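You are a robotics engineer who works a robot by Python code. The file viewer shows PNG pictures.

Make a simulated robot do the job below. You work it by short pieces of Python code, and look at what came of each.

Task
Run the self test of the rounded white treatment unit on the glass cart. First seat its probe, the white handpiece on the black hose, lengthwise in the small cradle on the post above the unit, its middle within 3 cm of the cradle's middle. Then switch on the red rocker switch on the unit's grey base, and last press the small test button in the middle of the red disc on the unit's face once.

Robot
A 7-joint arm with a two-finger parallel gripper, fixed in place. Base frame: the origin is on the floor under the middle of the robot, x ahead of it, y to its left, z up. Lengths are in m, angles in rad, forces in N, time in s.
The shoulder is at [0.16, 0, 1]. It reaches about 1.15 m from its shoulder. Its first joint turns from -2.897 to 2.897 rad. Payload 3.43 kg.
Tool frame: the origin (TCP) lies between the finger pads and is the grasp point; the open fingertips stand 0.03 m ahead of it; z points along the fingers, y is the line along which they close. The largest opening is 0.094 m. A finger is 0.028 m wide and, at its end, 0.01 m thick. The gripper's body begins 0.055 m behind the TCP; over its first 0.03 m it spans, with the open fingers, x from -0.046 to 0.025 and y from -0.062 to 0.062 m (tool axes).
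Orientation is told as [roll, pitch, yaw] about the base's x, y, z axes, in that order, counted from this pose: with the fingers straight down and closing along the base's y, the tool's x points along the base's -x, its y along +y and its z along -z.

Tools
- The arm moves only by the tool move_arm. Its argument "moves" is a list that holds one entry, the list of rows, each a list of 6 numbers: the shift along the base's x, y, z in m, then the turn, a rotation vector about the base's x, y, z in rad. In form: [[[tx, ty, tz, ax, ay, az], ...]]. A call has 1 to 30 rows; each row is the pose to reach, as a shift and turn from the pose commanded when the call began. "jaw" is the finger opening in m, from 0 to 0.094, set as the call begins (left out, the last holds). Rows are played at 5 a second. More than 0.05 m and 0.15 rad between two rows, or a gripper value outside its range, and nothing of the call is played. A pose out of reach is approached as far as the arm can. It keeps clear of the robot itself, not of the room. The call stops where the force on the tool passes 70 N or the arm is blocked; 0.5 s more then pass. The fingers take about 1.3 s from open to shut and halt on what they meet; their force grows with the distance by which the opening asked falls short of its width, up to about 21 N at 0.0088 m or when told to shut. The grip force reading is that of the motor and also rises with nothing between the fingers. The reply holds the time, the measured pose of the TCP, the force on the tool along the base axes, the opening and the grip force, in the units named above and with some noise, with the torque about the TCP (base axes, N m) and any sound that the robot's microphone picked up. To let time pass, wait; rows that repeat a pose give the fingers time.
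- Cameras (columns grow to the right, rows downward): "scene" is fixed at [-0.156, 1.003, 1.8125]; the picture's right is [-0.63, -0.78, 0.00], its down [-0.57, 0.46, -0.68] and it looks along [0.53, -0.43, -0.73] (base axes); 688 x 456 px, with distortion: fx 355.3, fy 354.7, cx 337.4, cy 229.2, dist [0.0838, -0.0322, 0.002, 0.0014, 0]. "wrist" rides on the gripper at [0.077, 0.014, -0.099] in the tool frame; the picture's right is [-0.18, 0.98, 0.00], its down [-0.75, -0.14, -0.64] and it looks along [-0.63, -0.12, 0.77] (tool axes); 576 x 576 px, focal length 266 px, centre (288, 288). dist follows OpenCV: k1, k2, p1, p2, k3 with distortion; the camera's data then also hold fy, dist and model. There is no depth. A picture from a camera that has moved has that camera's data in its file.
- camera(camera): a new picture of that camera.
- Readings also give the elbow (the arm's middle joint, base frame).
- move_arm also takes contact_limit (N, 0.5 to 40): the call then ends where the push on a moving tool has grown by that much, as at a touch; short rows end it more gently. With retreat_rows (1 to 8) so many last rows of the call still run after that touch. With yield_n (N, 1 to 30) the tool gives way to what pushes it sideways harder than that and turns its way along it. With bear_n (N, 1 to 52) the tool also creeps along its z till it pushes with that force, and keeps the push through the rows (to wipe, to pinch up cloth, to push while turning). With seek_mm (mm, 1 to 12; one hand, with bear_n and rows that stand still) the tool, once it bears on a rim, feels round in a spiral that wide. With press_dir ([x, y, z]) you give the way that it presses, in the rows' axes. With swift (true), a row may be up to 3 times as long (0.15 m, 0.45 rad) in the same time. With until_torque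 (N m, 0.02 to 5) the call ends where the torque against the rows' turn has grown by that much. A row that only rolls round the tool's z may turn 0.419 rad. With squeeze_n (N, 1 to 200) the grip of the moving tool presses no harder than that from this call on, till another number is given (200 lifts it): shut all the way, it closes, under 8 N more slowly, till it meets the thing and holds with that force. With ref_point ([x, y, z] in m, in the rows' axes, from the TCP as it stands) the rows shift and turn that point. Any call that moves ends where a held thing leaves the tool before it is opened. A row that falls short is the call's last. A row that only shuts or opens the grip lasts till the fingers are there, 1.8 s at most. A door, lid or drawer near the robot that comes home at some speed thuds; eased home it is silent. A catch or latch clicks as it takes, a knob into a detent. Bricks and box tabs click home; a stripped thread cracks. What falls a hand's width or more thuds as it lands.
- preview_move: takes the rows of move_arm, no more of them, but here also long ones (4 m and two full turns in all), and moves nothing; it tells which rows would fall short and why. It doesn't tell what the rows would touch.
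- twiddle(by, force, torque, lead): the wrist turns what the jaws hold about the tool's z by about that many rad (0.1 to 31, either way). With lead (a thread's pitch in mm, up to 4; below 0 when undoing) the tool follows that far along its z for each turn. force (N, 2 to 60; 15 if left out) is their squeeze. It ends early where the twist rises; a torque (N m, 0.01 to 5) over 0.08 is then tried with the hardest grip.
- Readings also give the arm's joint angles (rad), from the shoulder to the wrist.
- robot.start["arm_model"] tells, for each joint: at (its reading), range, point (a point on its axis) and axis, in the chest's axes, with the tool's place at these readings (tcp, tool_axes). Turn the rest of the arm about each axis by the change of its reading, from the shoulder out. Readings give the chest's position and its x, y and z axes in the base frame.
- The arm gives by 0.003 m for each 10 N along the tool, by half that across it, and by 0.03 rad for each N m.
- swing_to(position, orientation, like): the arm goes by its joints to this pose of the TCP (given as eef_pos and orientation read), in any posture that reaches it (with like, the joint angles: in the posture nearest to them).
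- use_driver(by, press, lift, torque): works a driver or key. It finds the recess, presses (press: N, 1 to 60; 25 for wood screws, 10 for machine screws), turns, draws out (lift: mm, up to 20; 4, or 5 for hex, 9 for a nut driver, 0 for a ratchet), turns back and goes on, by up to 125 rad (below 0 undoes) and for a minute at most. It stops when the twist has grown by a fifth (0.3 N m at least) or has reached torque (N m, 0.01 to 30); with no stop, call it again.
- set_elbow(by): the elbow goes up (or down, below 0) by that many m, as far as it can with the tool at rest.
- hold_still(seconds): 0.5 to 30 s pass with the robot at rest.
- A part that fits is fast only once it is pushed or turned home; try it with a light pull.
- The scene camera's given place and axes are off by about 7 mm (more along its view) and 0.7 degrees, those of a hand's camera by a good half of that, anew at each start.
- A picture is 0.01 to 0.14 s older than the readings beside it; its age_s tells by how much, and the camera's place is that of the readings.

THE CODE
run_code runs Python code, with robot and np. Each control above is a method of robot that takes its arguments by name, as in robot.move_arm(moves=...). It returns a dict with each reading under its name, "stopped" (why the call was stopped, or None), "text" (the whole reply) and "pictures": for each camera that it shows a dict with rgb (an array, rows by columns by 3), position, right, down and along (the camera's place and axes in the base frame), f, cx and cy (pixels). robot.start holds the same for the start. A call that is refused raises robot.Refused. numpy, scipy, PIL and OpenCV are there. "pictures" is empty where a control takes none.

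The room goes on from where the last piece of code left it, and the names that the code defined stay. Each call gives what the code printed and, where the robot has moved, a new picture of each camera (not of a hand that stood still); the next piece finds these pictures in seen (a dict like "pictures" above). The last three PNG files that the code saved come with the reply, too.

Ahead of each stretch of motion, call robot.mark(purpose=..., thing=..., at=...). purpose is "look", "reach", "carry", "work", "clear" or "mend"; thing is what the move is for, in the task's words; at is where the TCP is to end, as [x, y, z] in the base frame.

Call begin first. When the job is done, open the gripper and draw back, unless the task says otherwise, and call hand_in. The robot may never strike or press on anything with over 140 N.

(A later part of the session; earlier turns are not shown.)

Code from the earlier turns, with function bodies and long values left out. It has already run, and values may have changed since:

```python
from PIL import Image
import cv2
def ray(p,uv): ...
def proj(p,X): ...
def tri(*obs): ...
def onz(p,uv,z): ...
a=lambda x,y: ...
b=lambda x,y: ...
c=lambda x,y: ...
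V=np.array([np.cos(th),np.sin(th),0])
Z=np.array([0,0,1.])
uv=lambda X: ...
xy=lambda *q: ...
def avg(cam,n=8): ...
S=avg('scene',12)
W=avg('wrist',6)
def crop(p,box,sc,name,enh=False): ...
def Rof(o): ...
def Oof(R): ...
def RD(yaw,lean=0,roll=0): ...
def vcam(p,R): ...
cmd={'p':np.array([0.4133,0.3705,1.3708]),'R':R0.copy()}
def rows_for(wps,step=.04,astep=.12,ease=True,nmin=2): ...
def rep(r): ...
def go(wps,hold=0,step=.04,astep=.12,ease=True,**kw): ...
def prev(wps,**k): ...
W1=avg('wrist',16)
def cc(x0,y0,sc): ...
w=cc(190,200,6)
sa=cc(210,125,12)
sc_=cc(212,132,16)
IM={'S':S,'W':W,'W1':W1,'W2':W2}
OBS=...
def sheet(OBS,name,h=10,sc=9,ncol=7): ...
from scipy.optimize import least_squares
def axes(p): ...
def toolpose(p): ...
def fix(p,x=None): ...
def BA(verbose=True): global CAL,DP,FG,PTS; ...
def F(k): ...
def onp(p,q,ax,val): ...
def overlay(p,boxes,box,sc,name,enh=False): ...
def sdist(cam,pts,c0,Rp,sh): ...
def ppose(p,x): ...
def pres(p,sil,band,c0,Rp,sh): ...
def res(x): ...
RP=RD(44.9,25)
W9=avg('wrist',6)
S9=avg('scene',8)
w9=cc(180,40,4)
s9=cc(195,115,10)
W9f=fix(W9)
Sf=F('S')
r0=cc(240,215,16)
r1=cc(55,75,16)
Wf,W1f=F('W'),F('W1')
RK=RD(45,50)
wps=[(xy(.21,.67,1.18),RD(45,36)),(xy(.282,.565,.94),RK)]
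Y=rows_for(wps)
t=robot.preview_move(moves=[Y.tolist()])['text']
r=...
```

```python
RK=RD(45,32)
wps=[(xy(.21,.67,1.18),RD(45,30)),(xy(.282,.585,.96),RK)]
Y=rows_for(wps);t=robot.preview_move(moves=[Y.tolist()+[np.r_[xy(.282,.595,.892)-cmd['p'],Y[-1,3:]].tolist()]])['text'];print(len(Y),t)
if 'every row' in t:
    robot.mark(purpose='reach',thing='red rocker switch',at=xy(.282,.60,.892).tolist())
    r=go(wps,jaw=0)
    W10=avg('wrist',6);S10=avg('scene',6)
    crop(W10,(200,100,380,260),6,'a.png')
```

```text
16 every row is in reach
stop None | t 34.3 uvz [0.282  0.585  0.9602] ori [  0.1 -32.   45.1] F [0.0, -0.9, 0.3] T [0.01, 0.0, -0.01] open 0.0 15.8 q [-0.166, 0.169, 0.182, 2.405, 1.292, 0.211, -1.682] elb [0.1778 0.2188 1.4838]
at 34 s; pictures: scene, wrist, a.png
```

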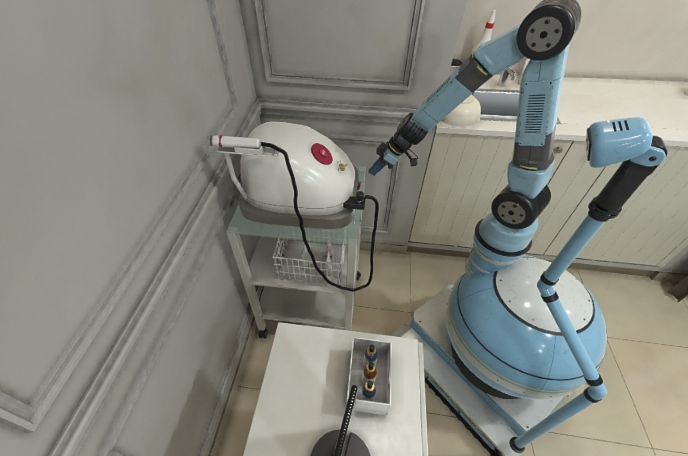

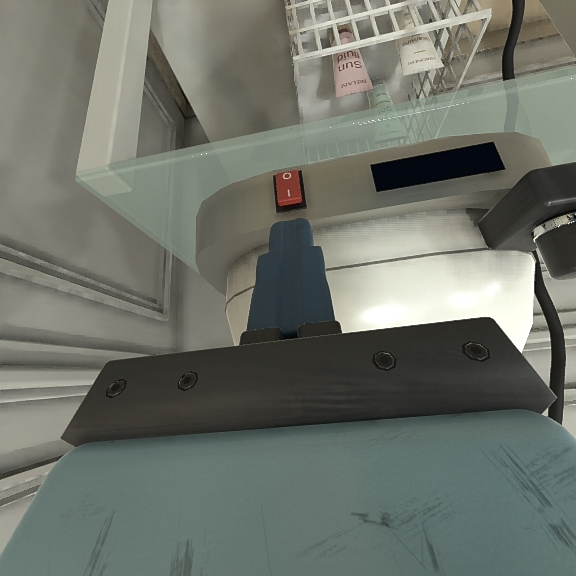

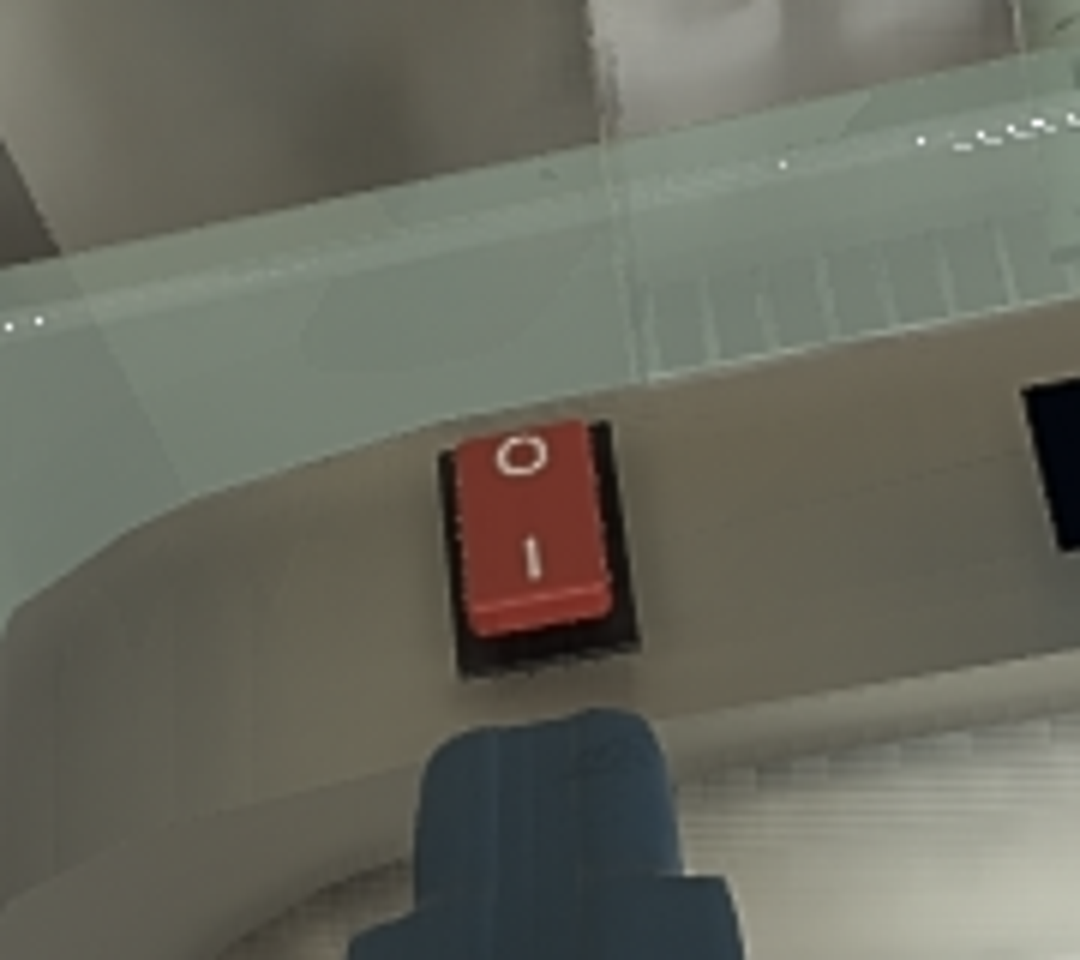

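```python
wa=cc(200,100,6);IM['W10']=W10
OBS['rk_tf']={'W1':r1(242,408),'W10':wa(467,608)}
OBS['rk_tn']={'W1':r1(328,312),'W10':wa(610,580)}
OBS['rk_bn']={'W1':r1(443,218),'W10':wa(586,417)}
OBS['rk_tfb']={'W1':r1(293,452),'W10':wa(474,640)}
OBS['bez_tf']={'W1':r1(303,505),'W10':wa(459,676)}
OBS['glfar']['W10']=(75,179.5)
BA(False)
for k in ('rk_tf','rk_tn','rk_bn','rk_tfb','bez_tf','glfar','btn'): print(k,uv(PTS[k]),[(proj(F(i),PTS[k])[0]-q).round(1) for i,q in OBS[k].items()])
print('I',onp(F('W10'),wa(533,558),1,.639))
tp,tR=toolpose(W10);print((proj(fix(W10),[tp+tR@[.0136,j*.01,.03] for j in (-1,0,1)])-[200,100])*6)
print('edge offset',uv(RK@[-.0136,0,.03]))
```

```text
cost 18.18334539561566 cal [ 0.0001  0.005   0.0164 -0.0026 -0.0039 -0.015  -0.0026  0.0008  0.0047
 -0.0025 -0.0024 -0.0034] fg [-0.0003  0.0007  0.0001]
[[-0.0001 -0.0001 -0.0002  0.0004 -0.0004 -0.0002]
 [ 0.0002  0.0001  0.     -0.0002  0.0001 -0.0004]
 [ 0.      0.0002 -0.0001 -0.0004  0.0003 -0.0001]
 [ 0.     -0.0001  0.0002  0.     -0.0004  0.0004]
 [-0.0005  0.0001 -0.0002 -0.     -0.0002 -0.0003]
 [ 0.0001 -0.0001  0.0003  0.      0.0003  0.0006]]
rk_tf [0.2928 0.637  0.8796] [array([ 0.1, -0.2]), array([-0. ,  0.1])]
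rk_tn [0.275  0.637  0.8792] [array([ 0.1, -0.3]), array([-0.1,  0.1])]
rk_bn [0.2753 0.6402 0.8516] [array([ 0.1, -0.2]), array([-0.1,  0.1])]
rk_tfb [0.2929 0.6422 0.8806] [array([-0.1,  0.1]), array([ 0., -0.])]
bez_tf [0.2956 0.6453 0.8833] [array([-0.1,  0.1]), array([ 0., -0.])]
glfar [0.4584 0.6271 0.831 ] [array([-0.1, -0.5]), array([-0.1,  0.1]), array([-0.3,  0.4]), array([ 0.2, -0.2])]
btn [0.2029 0.7708 1.068 ] [array([-0.1,  0.3]), array([0.2, 0.2]), array([-0.2, -0.1])]
I [0.2841 0.639  0.8725]
[[421.7825 746.2673]
 [536.6324 726.8221]
 [653.5166 707.0324]]
edge offset [-0.0002  0.0274 -0.0182]
at 34 s; pictures: none, as the robot has not moved
```

```python
r=go([(xy(.284,.603,.893),RK)],step=.03)
robot.mark(purpose='work',thing='red rocker switch',at=xy(.284,.614,.893).tolist())
fw=[np.r_[V*d,0,0,0].tolist() for d in (.003,.005,.0065,.008,.009,.010,.011,.012,.013)]
bk=[np.r_[V*(.013-.012),0,0,0].tolist(),np.r_[V*(.013-.022)+Z*.012,0,0,0].tolist(),np.r_[V*(.013-.026)+Z*.04,0,0,0].tolist(),np.r_[V*(.013-.026)+Z*.07,0,0,0].tolist()]
r=robot.move_arm(moves=[fw+bk],contact_limit=8,retreat_rows=4);rep(r)
cmd['p']=np.array(r['eef_pos'])
W11=avg('wrist',4)
crop(W11,(250,110,530,250),4.5,'a.png')
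```

```text
stop None | t 35.7 uvz [0.2842 0.6026 0.8923] ori [  0.2 -32.   45. ] F [0.5, -0.9, -0.1] T [0.0, 0.0, -0.01] open 0.0 16.0 q [-0.281, 0.333, 0.073, 2.403, 2.044, 0.23, -2.442] elb [0.2087 0.2917 1.4569]
stop None | t 41.4 uvz [0.2837 0.5913 0.9635] ori [  0.1 -32.   45.1] F [-0.1, -0.9, -0.3] T [0.01, 0.01, 0.01] open 0.0 15.5 q [-0.171, 0.171, 0.178, 2.388, 1.229, 0.215, -1.616] elb [0.1804 0.2228 1.4823]
  > heard: click
at 41 s; pictures: scene, wrist, a.png
```

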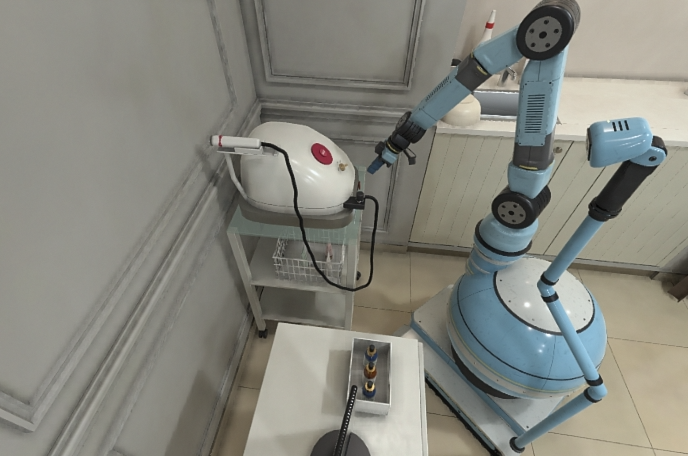

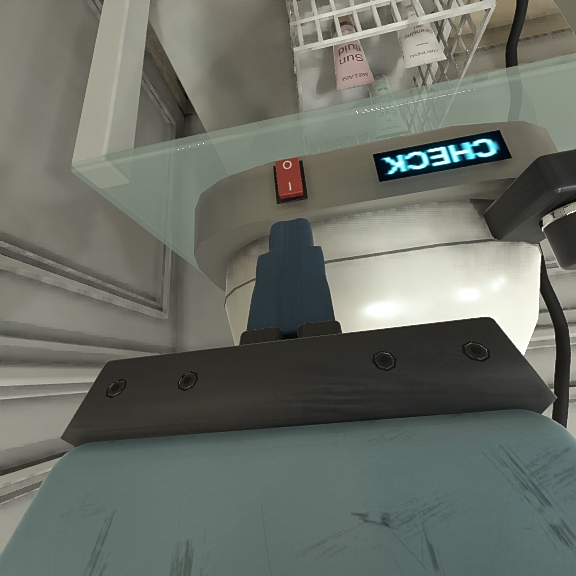

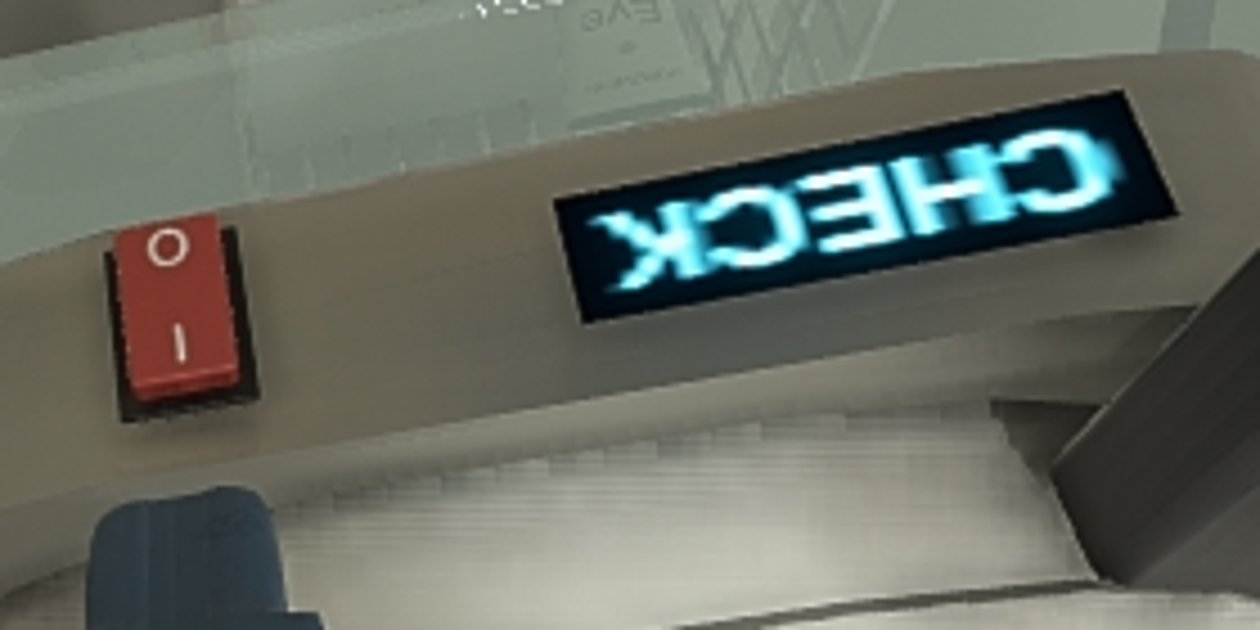

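```python
def contour(p,box,thr=None):
    im=cv2.resize(p['rgb'][box[1]:box[3],box[0]:box[2]],None,fx=6,fy=6,interpolation=cv2.INTER_CUBIC).astype(float)
    m=((im[...,0]-im[...,1])>.5*np.percentile(im[...,0]-im[...,1],85)).astype(np.uint8)
    cs=max(cv2.findContours(m,cv2.RETR_EXTERNAL,cv2.CHAIN_APPROX_NONE)[0],key=len)[:,0]
    return (cs[::max(1,len(cs)//40)]+.5)/6+box[:2]
CS={'S':contour(S,(305,138,340,170)),'W':contour(W,(300,260,360,320)),'W1':contour(W1,(120,165,185,235))}
RY={k:[ray(F(k),q) for q in v] for k,v in CS.items()}
def nrm(x): n=xy(x[0],x[1],1.);return n/np.linalg.norm(n)
def res(x):
    c_=xy(x[:3]);n=nrm(x[3:5]);return np.array([np.linalg.norm(o+d*((c_-o)@n)/(d@n)-c_)-x[5] for k in RY for o,d in RY[k]])
o=least_squares(res,[.203,.775,1.06,0,-.7,.04]);NB=nrm(o.x[3:5])
print(o.x,o.fun.std(),'normal',uv(NB),np.degrees(np.arccos(NB[2])))
dd=PTS['btn']-xy(o.x[:3]);print('button above disc',dd@NB,'lateral',uv(dd-NB*(dd@NB)))
print('post',onp(F('S'),sc_(240,345),0,.0715),onp(F('S'),sa(285,620),0,.0715),onp(F('W1'),w(662,440),0,.0715))
crop(W1,(120,165,185,235),12,'a.png')
S11=avg('scene',8);im=np.vstack([S9['rgb'][125:165,200:300],S11['rgb'][125:165,200:300]]);Image.fromarray(im).resize((1000,800),Image.BICUBIC).save('b.png')
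```

```text
[ 0.203   0.7747  1.062  -0.0534 -0.7529  0.0439] 0.0004673361376257176 normal [-0.0426 -0.6009  0.7982] 37.043528583303164
button above disc 0.007173332804062879 lateral [0.0002 0.0004 0.0003]
post [0.0715 1.0552 1.1264] [0.0715 1.0535 1.0343] [0.0715 1.0529 1.1061]
at 41 s; pictures: a.png, b.png
```

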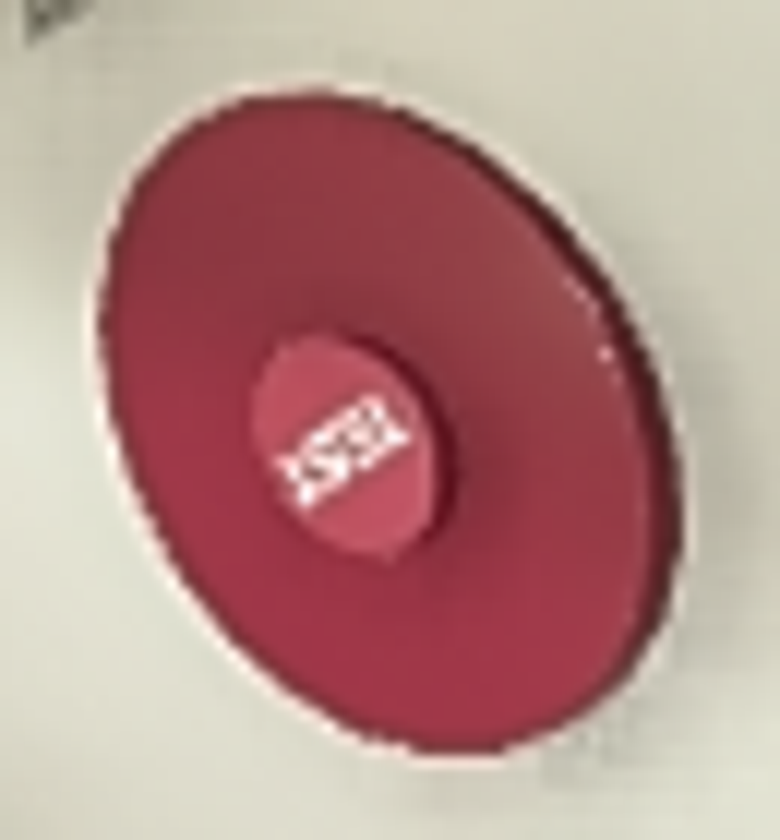

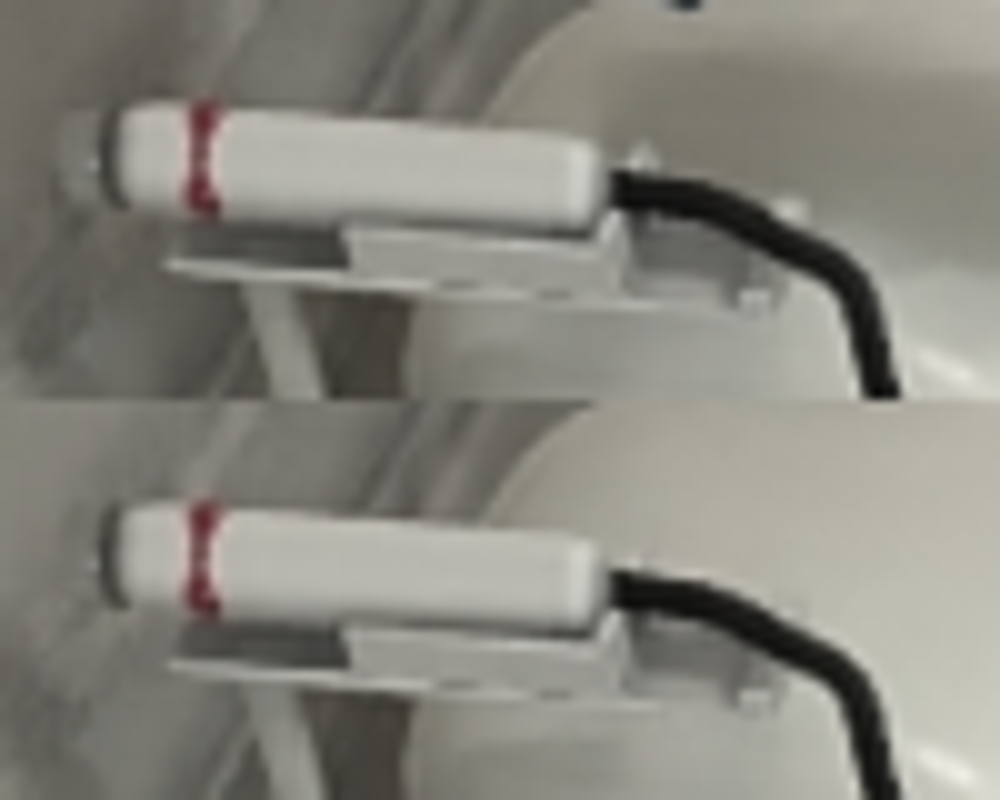

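```python
zt_=-NB;yt=np.cross(zt_,RK[:,0]);yt/=np.linalg.norm(yt);RB=np.stack([np.cross(yt,zt_),yt,zt_],1)
BT=PTS['btn']+.03*NB
wps=[(xy(.245,.635,1.09),RD(45,35)),(BT+.03*NB,RB)]
Y=rows_for(wps);t=robot.preview_move(moves=[Y.tolist()])['text'];print(len(Y),t,np.degrees(Oof(RB)))
if 'every row' in t:
    robot.mark(purpose='reach',thing='test button in the red disc',at=BT.tolist())
    r=go(wps)
    W12=avg('wrist',6)
    from PIL import ImageDraw
    box=(180,110,400,300);crop(W12,box,5,'a.png');im=Image.open('a.png');d=ImageDraw.Draw(im)
    for c_,rad in ((PTS['btn'],.0145),(xy(o.x[:3]),.0439)):
        q=(proj(fix(W12),[c_+rad*(np.cos(t)*RB[:,0]+np.sin(t)*RB[:,1]) for t in np.linspace(0,2*np.pi,60)])-box[:2])*5
        d.line([tuple(i) for i in q],fill=(0,255,0))
    im.save('a.png')
```

```text
9 every row is in reach [ -2.9228 -36.9445  45.2973]
stop None | t 43.7 uvz [0.2016 0.7332 1.1165] ori [ -2.7 -36.6  45.4] F [-0.6, 0.2, -0.4] T [0.02, -0.01, -0.04] open 0.0 16.1 q [-0.524, 0.138, 0.099, 2.012, 0.124, 0.356, -0.262] elb [0.1332 0.2231 1.4881]
at 44 s; pictures: scene, wrist, a.png
```

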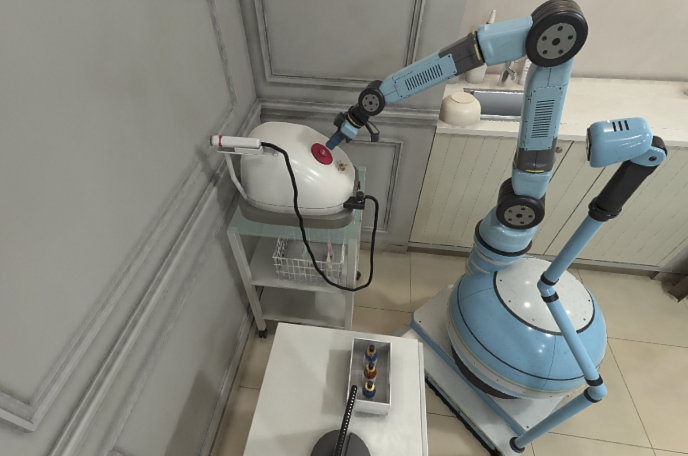

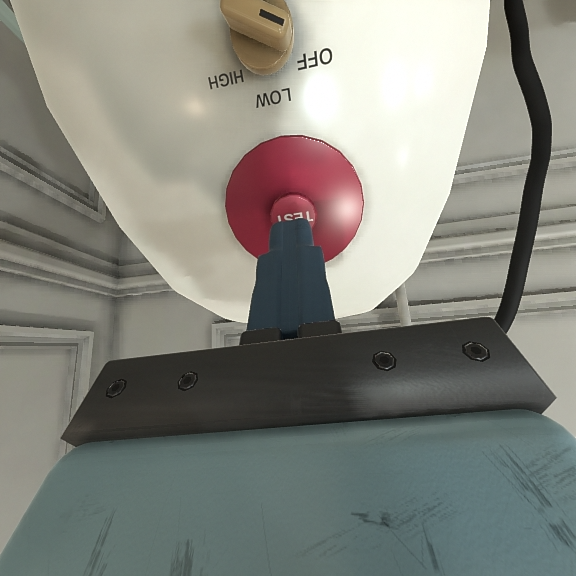

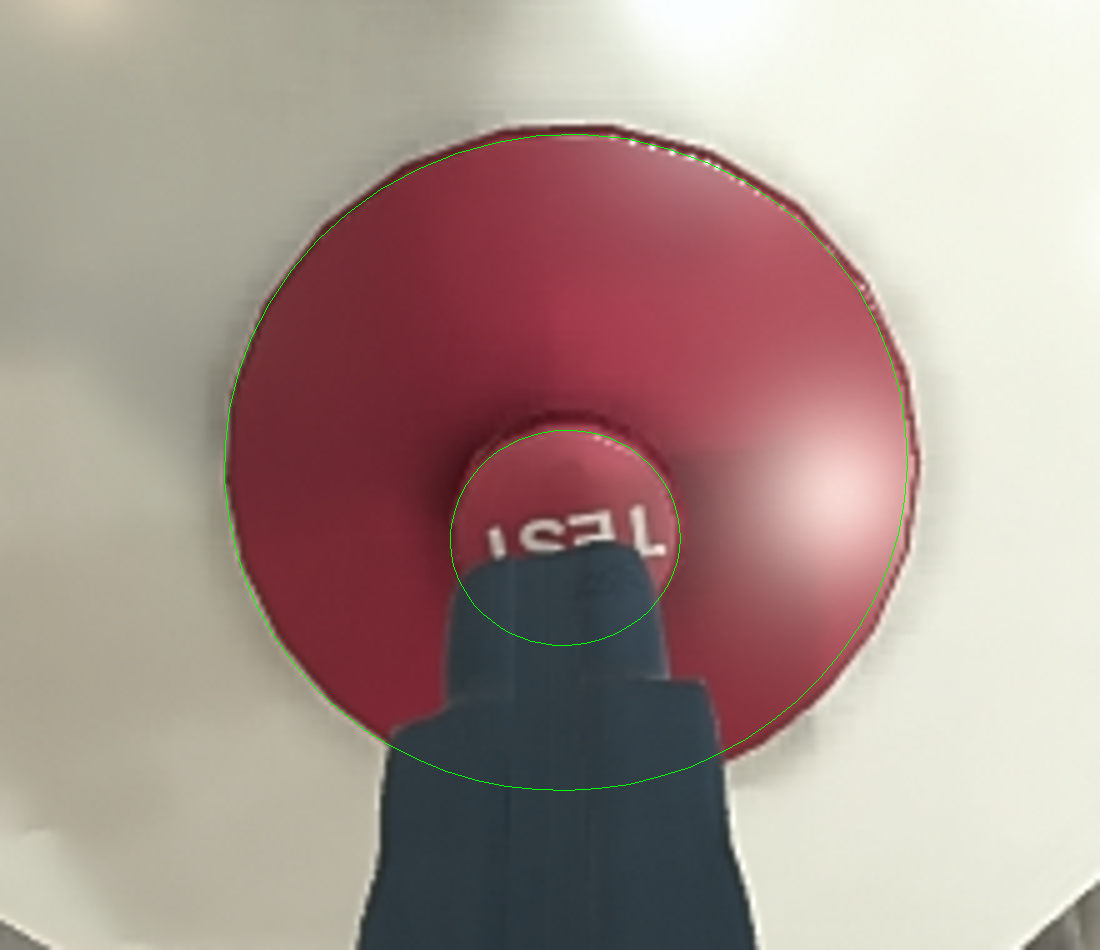

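```python
robot.mark(purpose='work',thing='test button in the red disc',at=(BT-.004*NB).tolist())
ds=[.005,.010,.015,.020,.025,.028,.030,.0315,.033,.034,.035,.036,.037,.038]
rows=[np.r_[-NB*d,0,0,0].tolist() for d in ds+[.028,.016]]
r=robot.move_arm(moves=[rows],contact_limit=10,retreat_rows=2);rep(r)
cmd['p']=np.array(r['eef_pos']);print('off button',(cmd['p']-BT)@NB)
```

```text
stop None | t 47.9 uvz [0.202  0.7439 1.1025] ori [ -2.6 -36.7  45.4] F [0.0, -0.5, 0.1] T [0.01, -0.04, -0.02] open 0.0 15.2 q [-0.524, 0.168, 0.103, 2.007, 0.119, 0.33, -0.257] elb [0.1394 0.2373 1.48  ]
  > heard: click
off button 0.013713124460097455
at 48 s; pictures: scene, wrist
```

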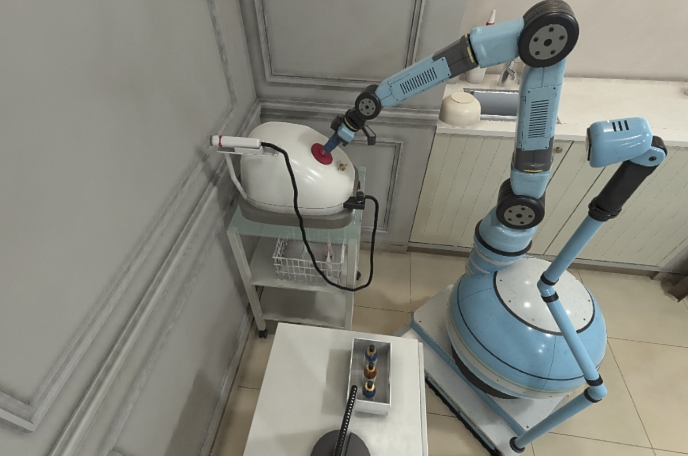

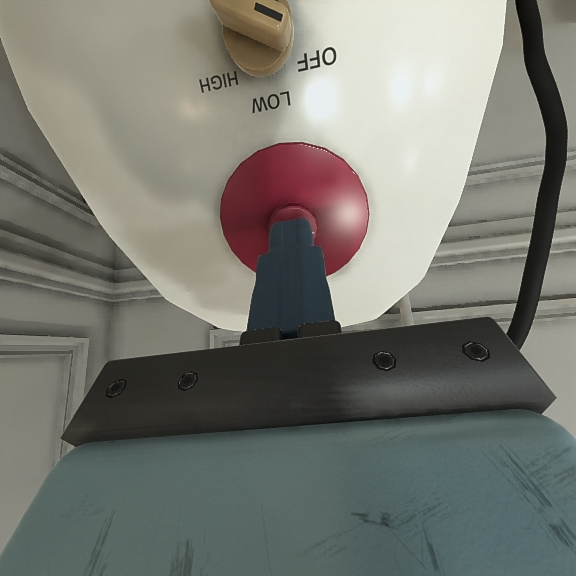

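```python
wps=[(cmd['p']+.04*NB,RB),(xy(.2,.575,1.16),RD(45,22))]
Y=rows_for(wps);t=robot.preview_move(moves=[Y.tolist()])['text'];print(t)
if 'every row' in t:
    robot.mark(purpose='clear',thing='treatment unit',at=wps[-1][0].tolist())
    r=go(wps,jaw=.094)
    W13=avg('wrist',4);S13=avg('scene',6)
    crop(W13,(180,30,420,170),5,'a.png');Image.open('a.png').rotate(180).save('a.png')
    crop(S13,(190,100,400,300),5,'b.png')
```

```text
every row is in reach
stop None | t 49.8 uvz [0.2001 0.574  1.1591] ori [  0.3 -21.8  45.1] F [0.2, -0.7, -1.1] T [0.0, -0.01, 0.0] open 0.0936 0.1 q [-0.463, -0.136, 0.077, 2.142, 0.152, 0.77, -0.337] elb [0.0999 0.0907 1.5007]
at 50 s; pictures: scene, wrist, a.png, b.png
```

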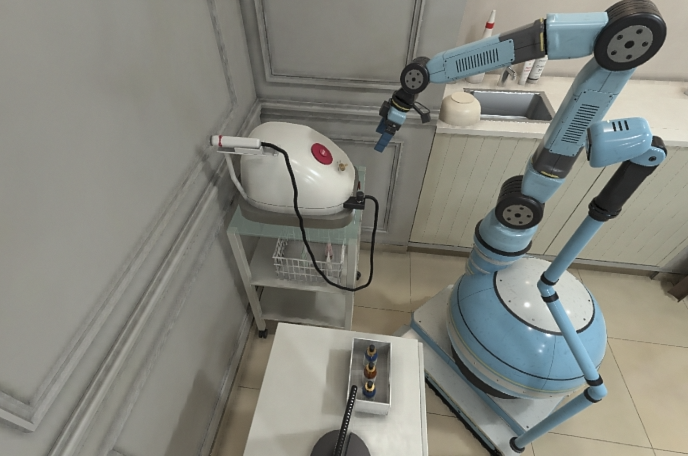

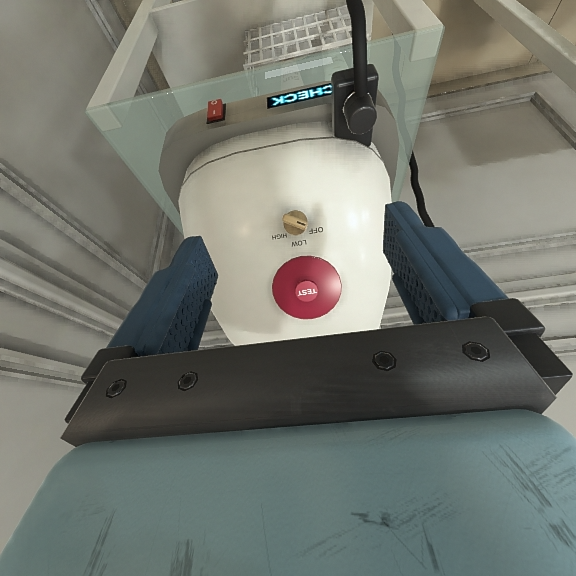

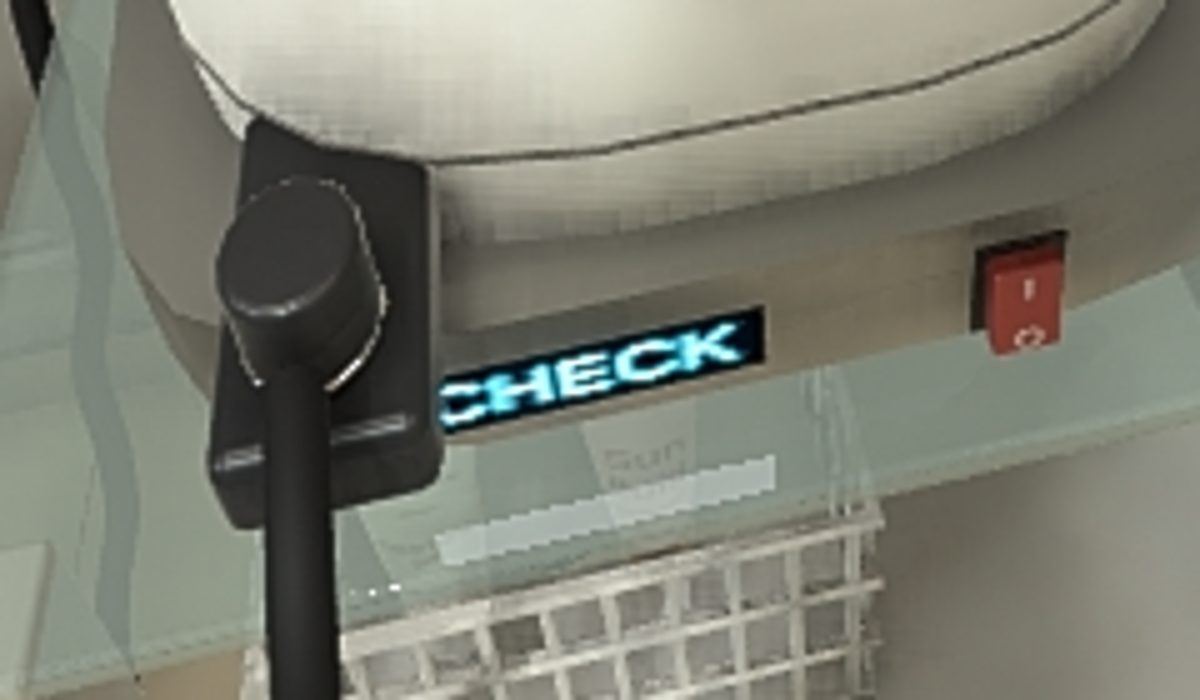

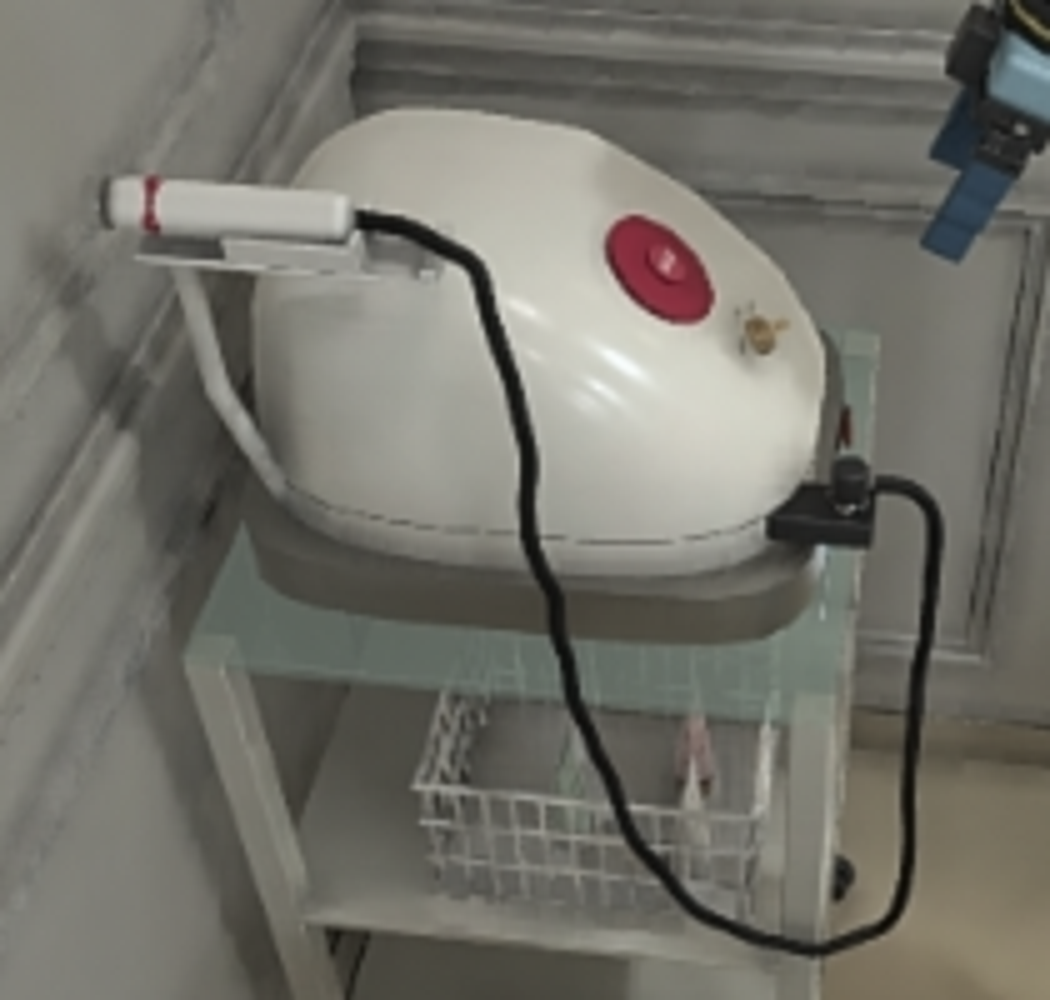

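```python
T=[]
for t in (1.5,2.5,4):
    r=robot.hold_still(seconds=t);rep(r)
    T.append(robot.camera(camera='wrist')['pictures']['wrist']['rgb'][60:330,190:400][::-1,::-1])
Image.fromarray(np.hstack(T)).resize((1260,540),Image.BICUBIC).save('a.png')
```

```text
stop None | t 51.3 uvz [0.1998 0.5742 1.1595] ori [  0.2 -21.8  45.1] F [-0.2, 0.1, -0.4] T [0.0, 0.0, 0.0] open 0.0936 0.1 q [-0.463, -0.136, 0.079, 2.14, 0.15, 0.771, -0.335] elb [0.0999 0.0907 1.5007]
  > mean force: [-0.11, -0.09, 0.05]
stop None | t 53.8 uvz [0.1998 0.5742 1.1595] ori [  0.2 -21.8  45.1] F [0.8, -0.1, 0.8] T [-0.01, 0.01, -0.02] open 0.0936 0.1 q [-0.463, -0.136, 0.079, 2.14, 0.15, 0.771, -0.335] elb [0.0999 0.0907 1.5007]
  > mean force: [0.08, -0.02, 0.04]
stop None | t 57.8 uvz [0.1998 0.5742 1.1595] ori [  0.2 -21.8  45.1] F [0.5, 0.3, -0.2] T [0.01, 0.0, -0.02] open 0.0936 0.2 q [-0.463, -0.136, 0.079, 2.14, 0.15, 0.771, -0.335] elb [0.0999 0.0907 1.5007]
  > mean force: [0.08, 0.09, 0.01]
at 58 s; pictures: scene, wrist, a.png
```

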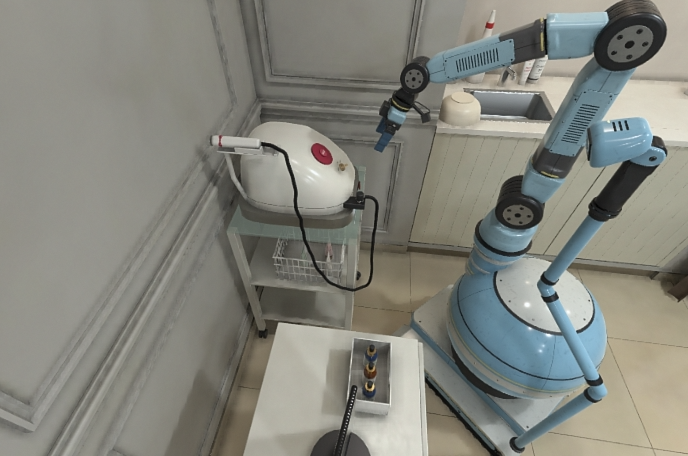

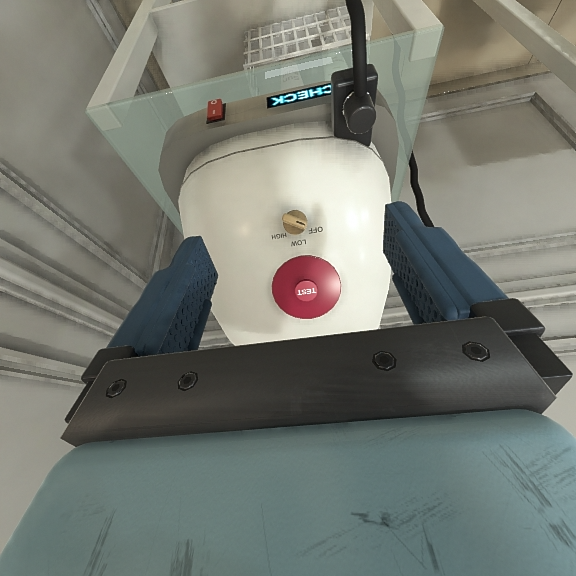

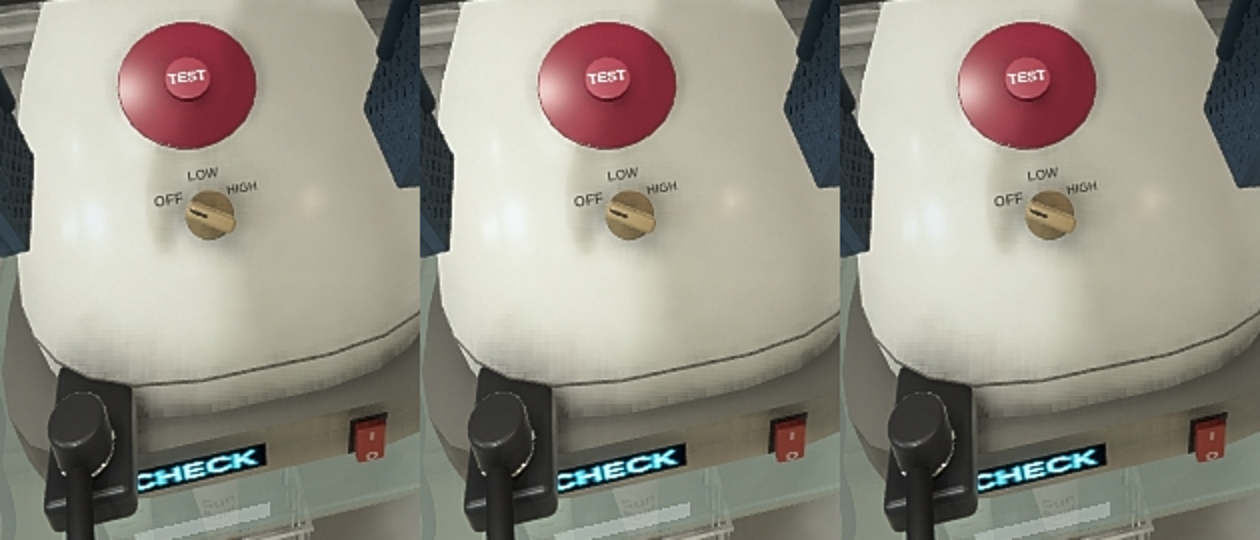

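```python
r=robot.hold_still(seconds=20);rep(r)
S14=avg('scene',10);W14=avg('wrist',4)
im=np.vstack([np.hstack([p['rgb'][115:225,200:380] for p in row]) for row in ((S,S10),(S11,S14))])
Image.fromarray(im).resize((1260,770),Image.BICUBIC).save('a.png')
A_,B_=S['rgb'].astype(float),S14['rgb'].astype(float);B_*=np.median(A_/(B_+1e-3))
Image.fromarray(np.clip(np.abs(A_-B_)*4,0,255).astype(np.uint8)).resize((1376,912)).save('b.png')
for n,p in (('start',S),('S9',S9),('S10',S10),('on',S11),('after',S13),('end',S14)):
    print(n,p['rgb'][146:150,314:319].mean((0,1)),p['rgb'][185:195,290:310].mean((0,1)))
```

```text
stop None | t 77.8 uvz [0.1998 0.5742 1.1595] ori [  0.2 -21.8  45.1] F [-0.1, 0.0, 0.3] T [-0.01, 0.01, 0.03] open 0.0936 0.0 q [-0.463, -0.136, 0.079, 2.14, 0.15, 0.771, -0.335] elb [0.0999 0.0907 1.5007]
  > mean force: [0.01, 0.0, 0.0]
start [111.45  40.35  50.5 ] [176.535 176.985 166.865]
S9 [91.05 36.15 43.5 ] [147.38 147.82 139.59]
S10 [133.4   45.25  60.4 ] [147.58  147.825 139.62 ]
on [134.4   45.4   60.95] [147.545 147.78  139.645]
after [132.5   45.1   60.15] [147.375 147.745 139.6  ]
end [132.25  44.95  60.05] [147.36  147.795 139.52 ]
at 78 s; pictures: scene, wrist, a.png, b.png
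```

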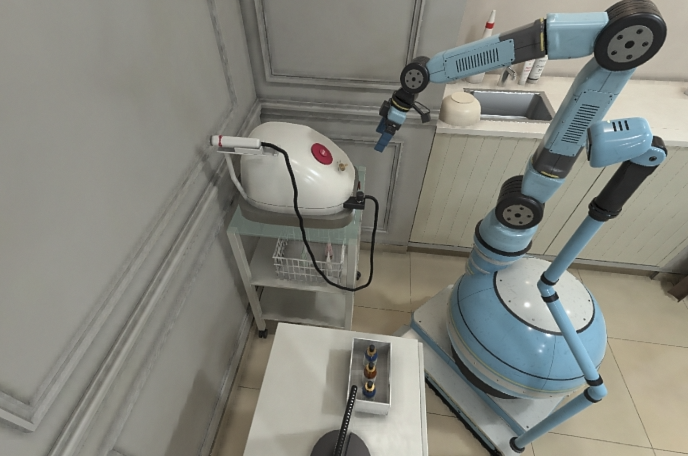

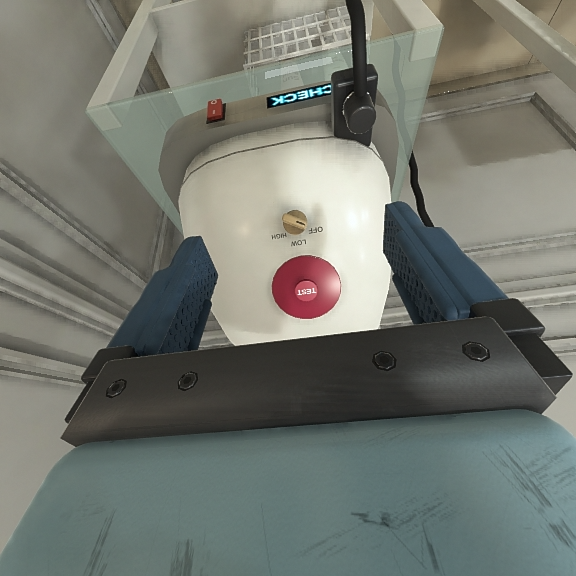

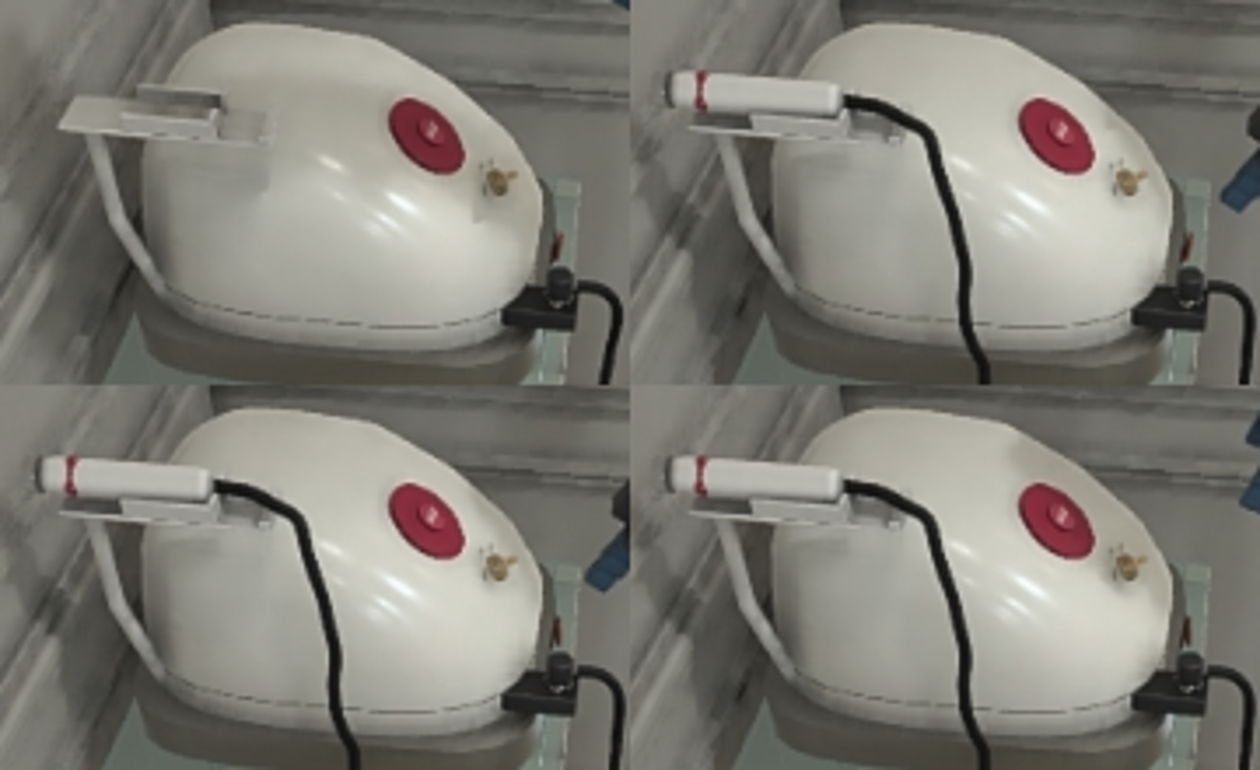

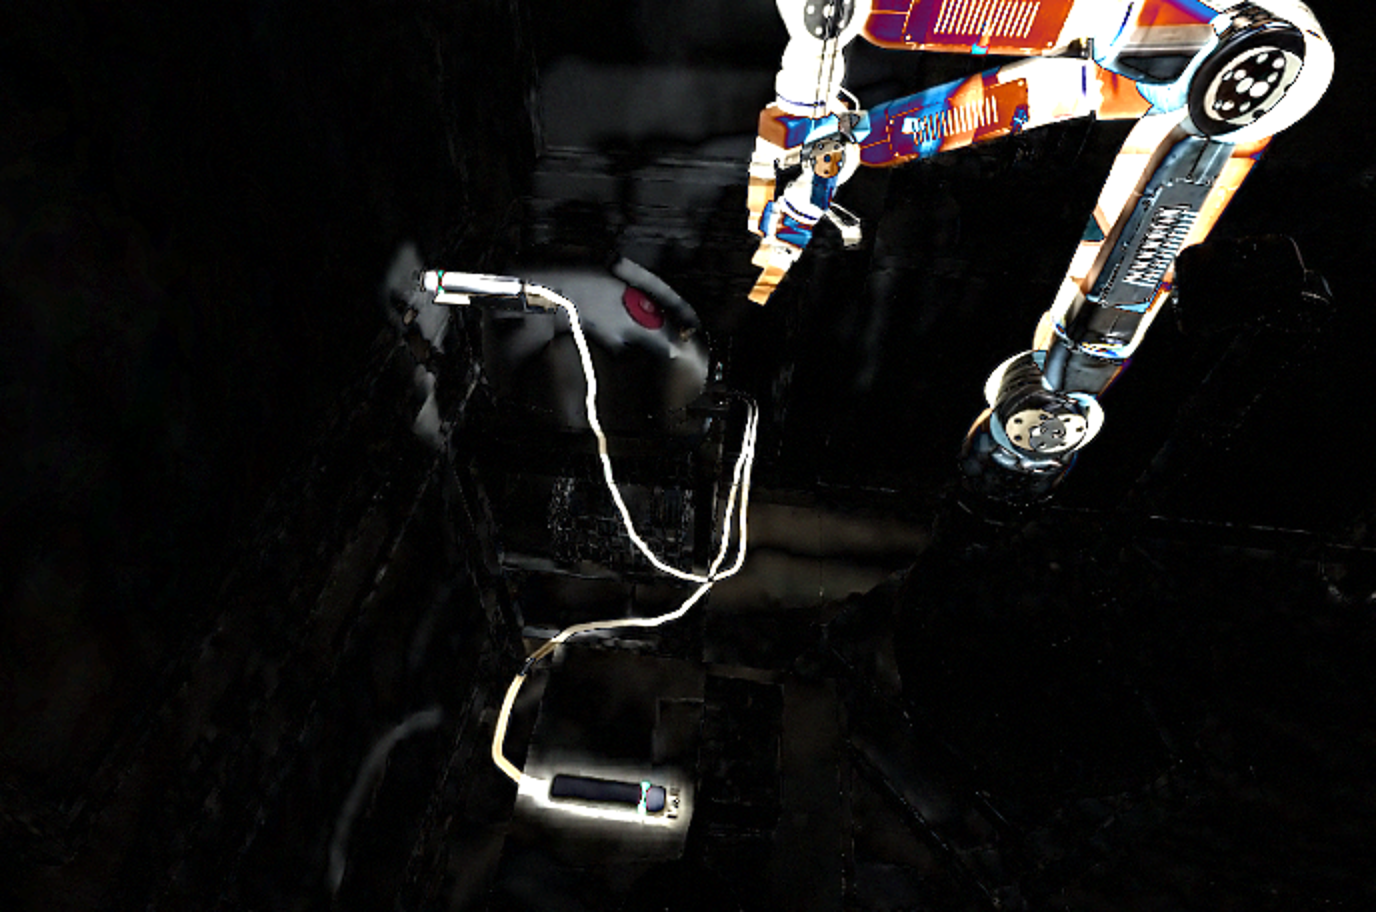

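Request:
hand_in()

```text
Handed in.
```

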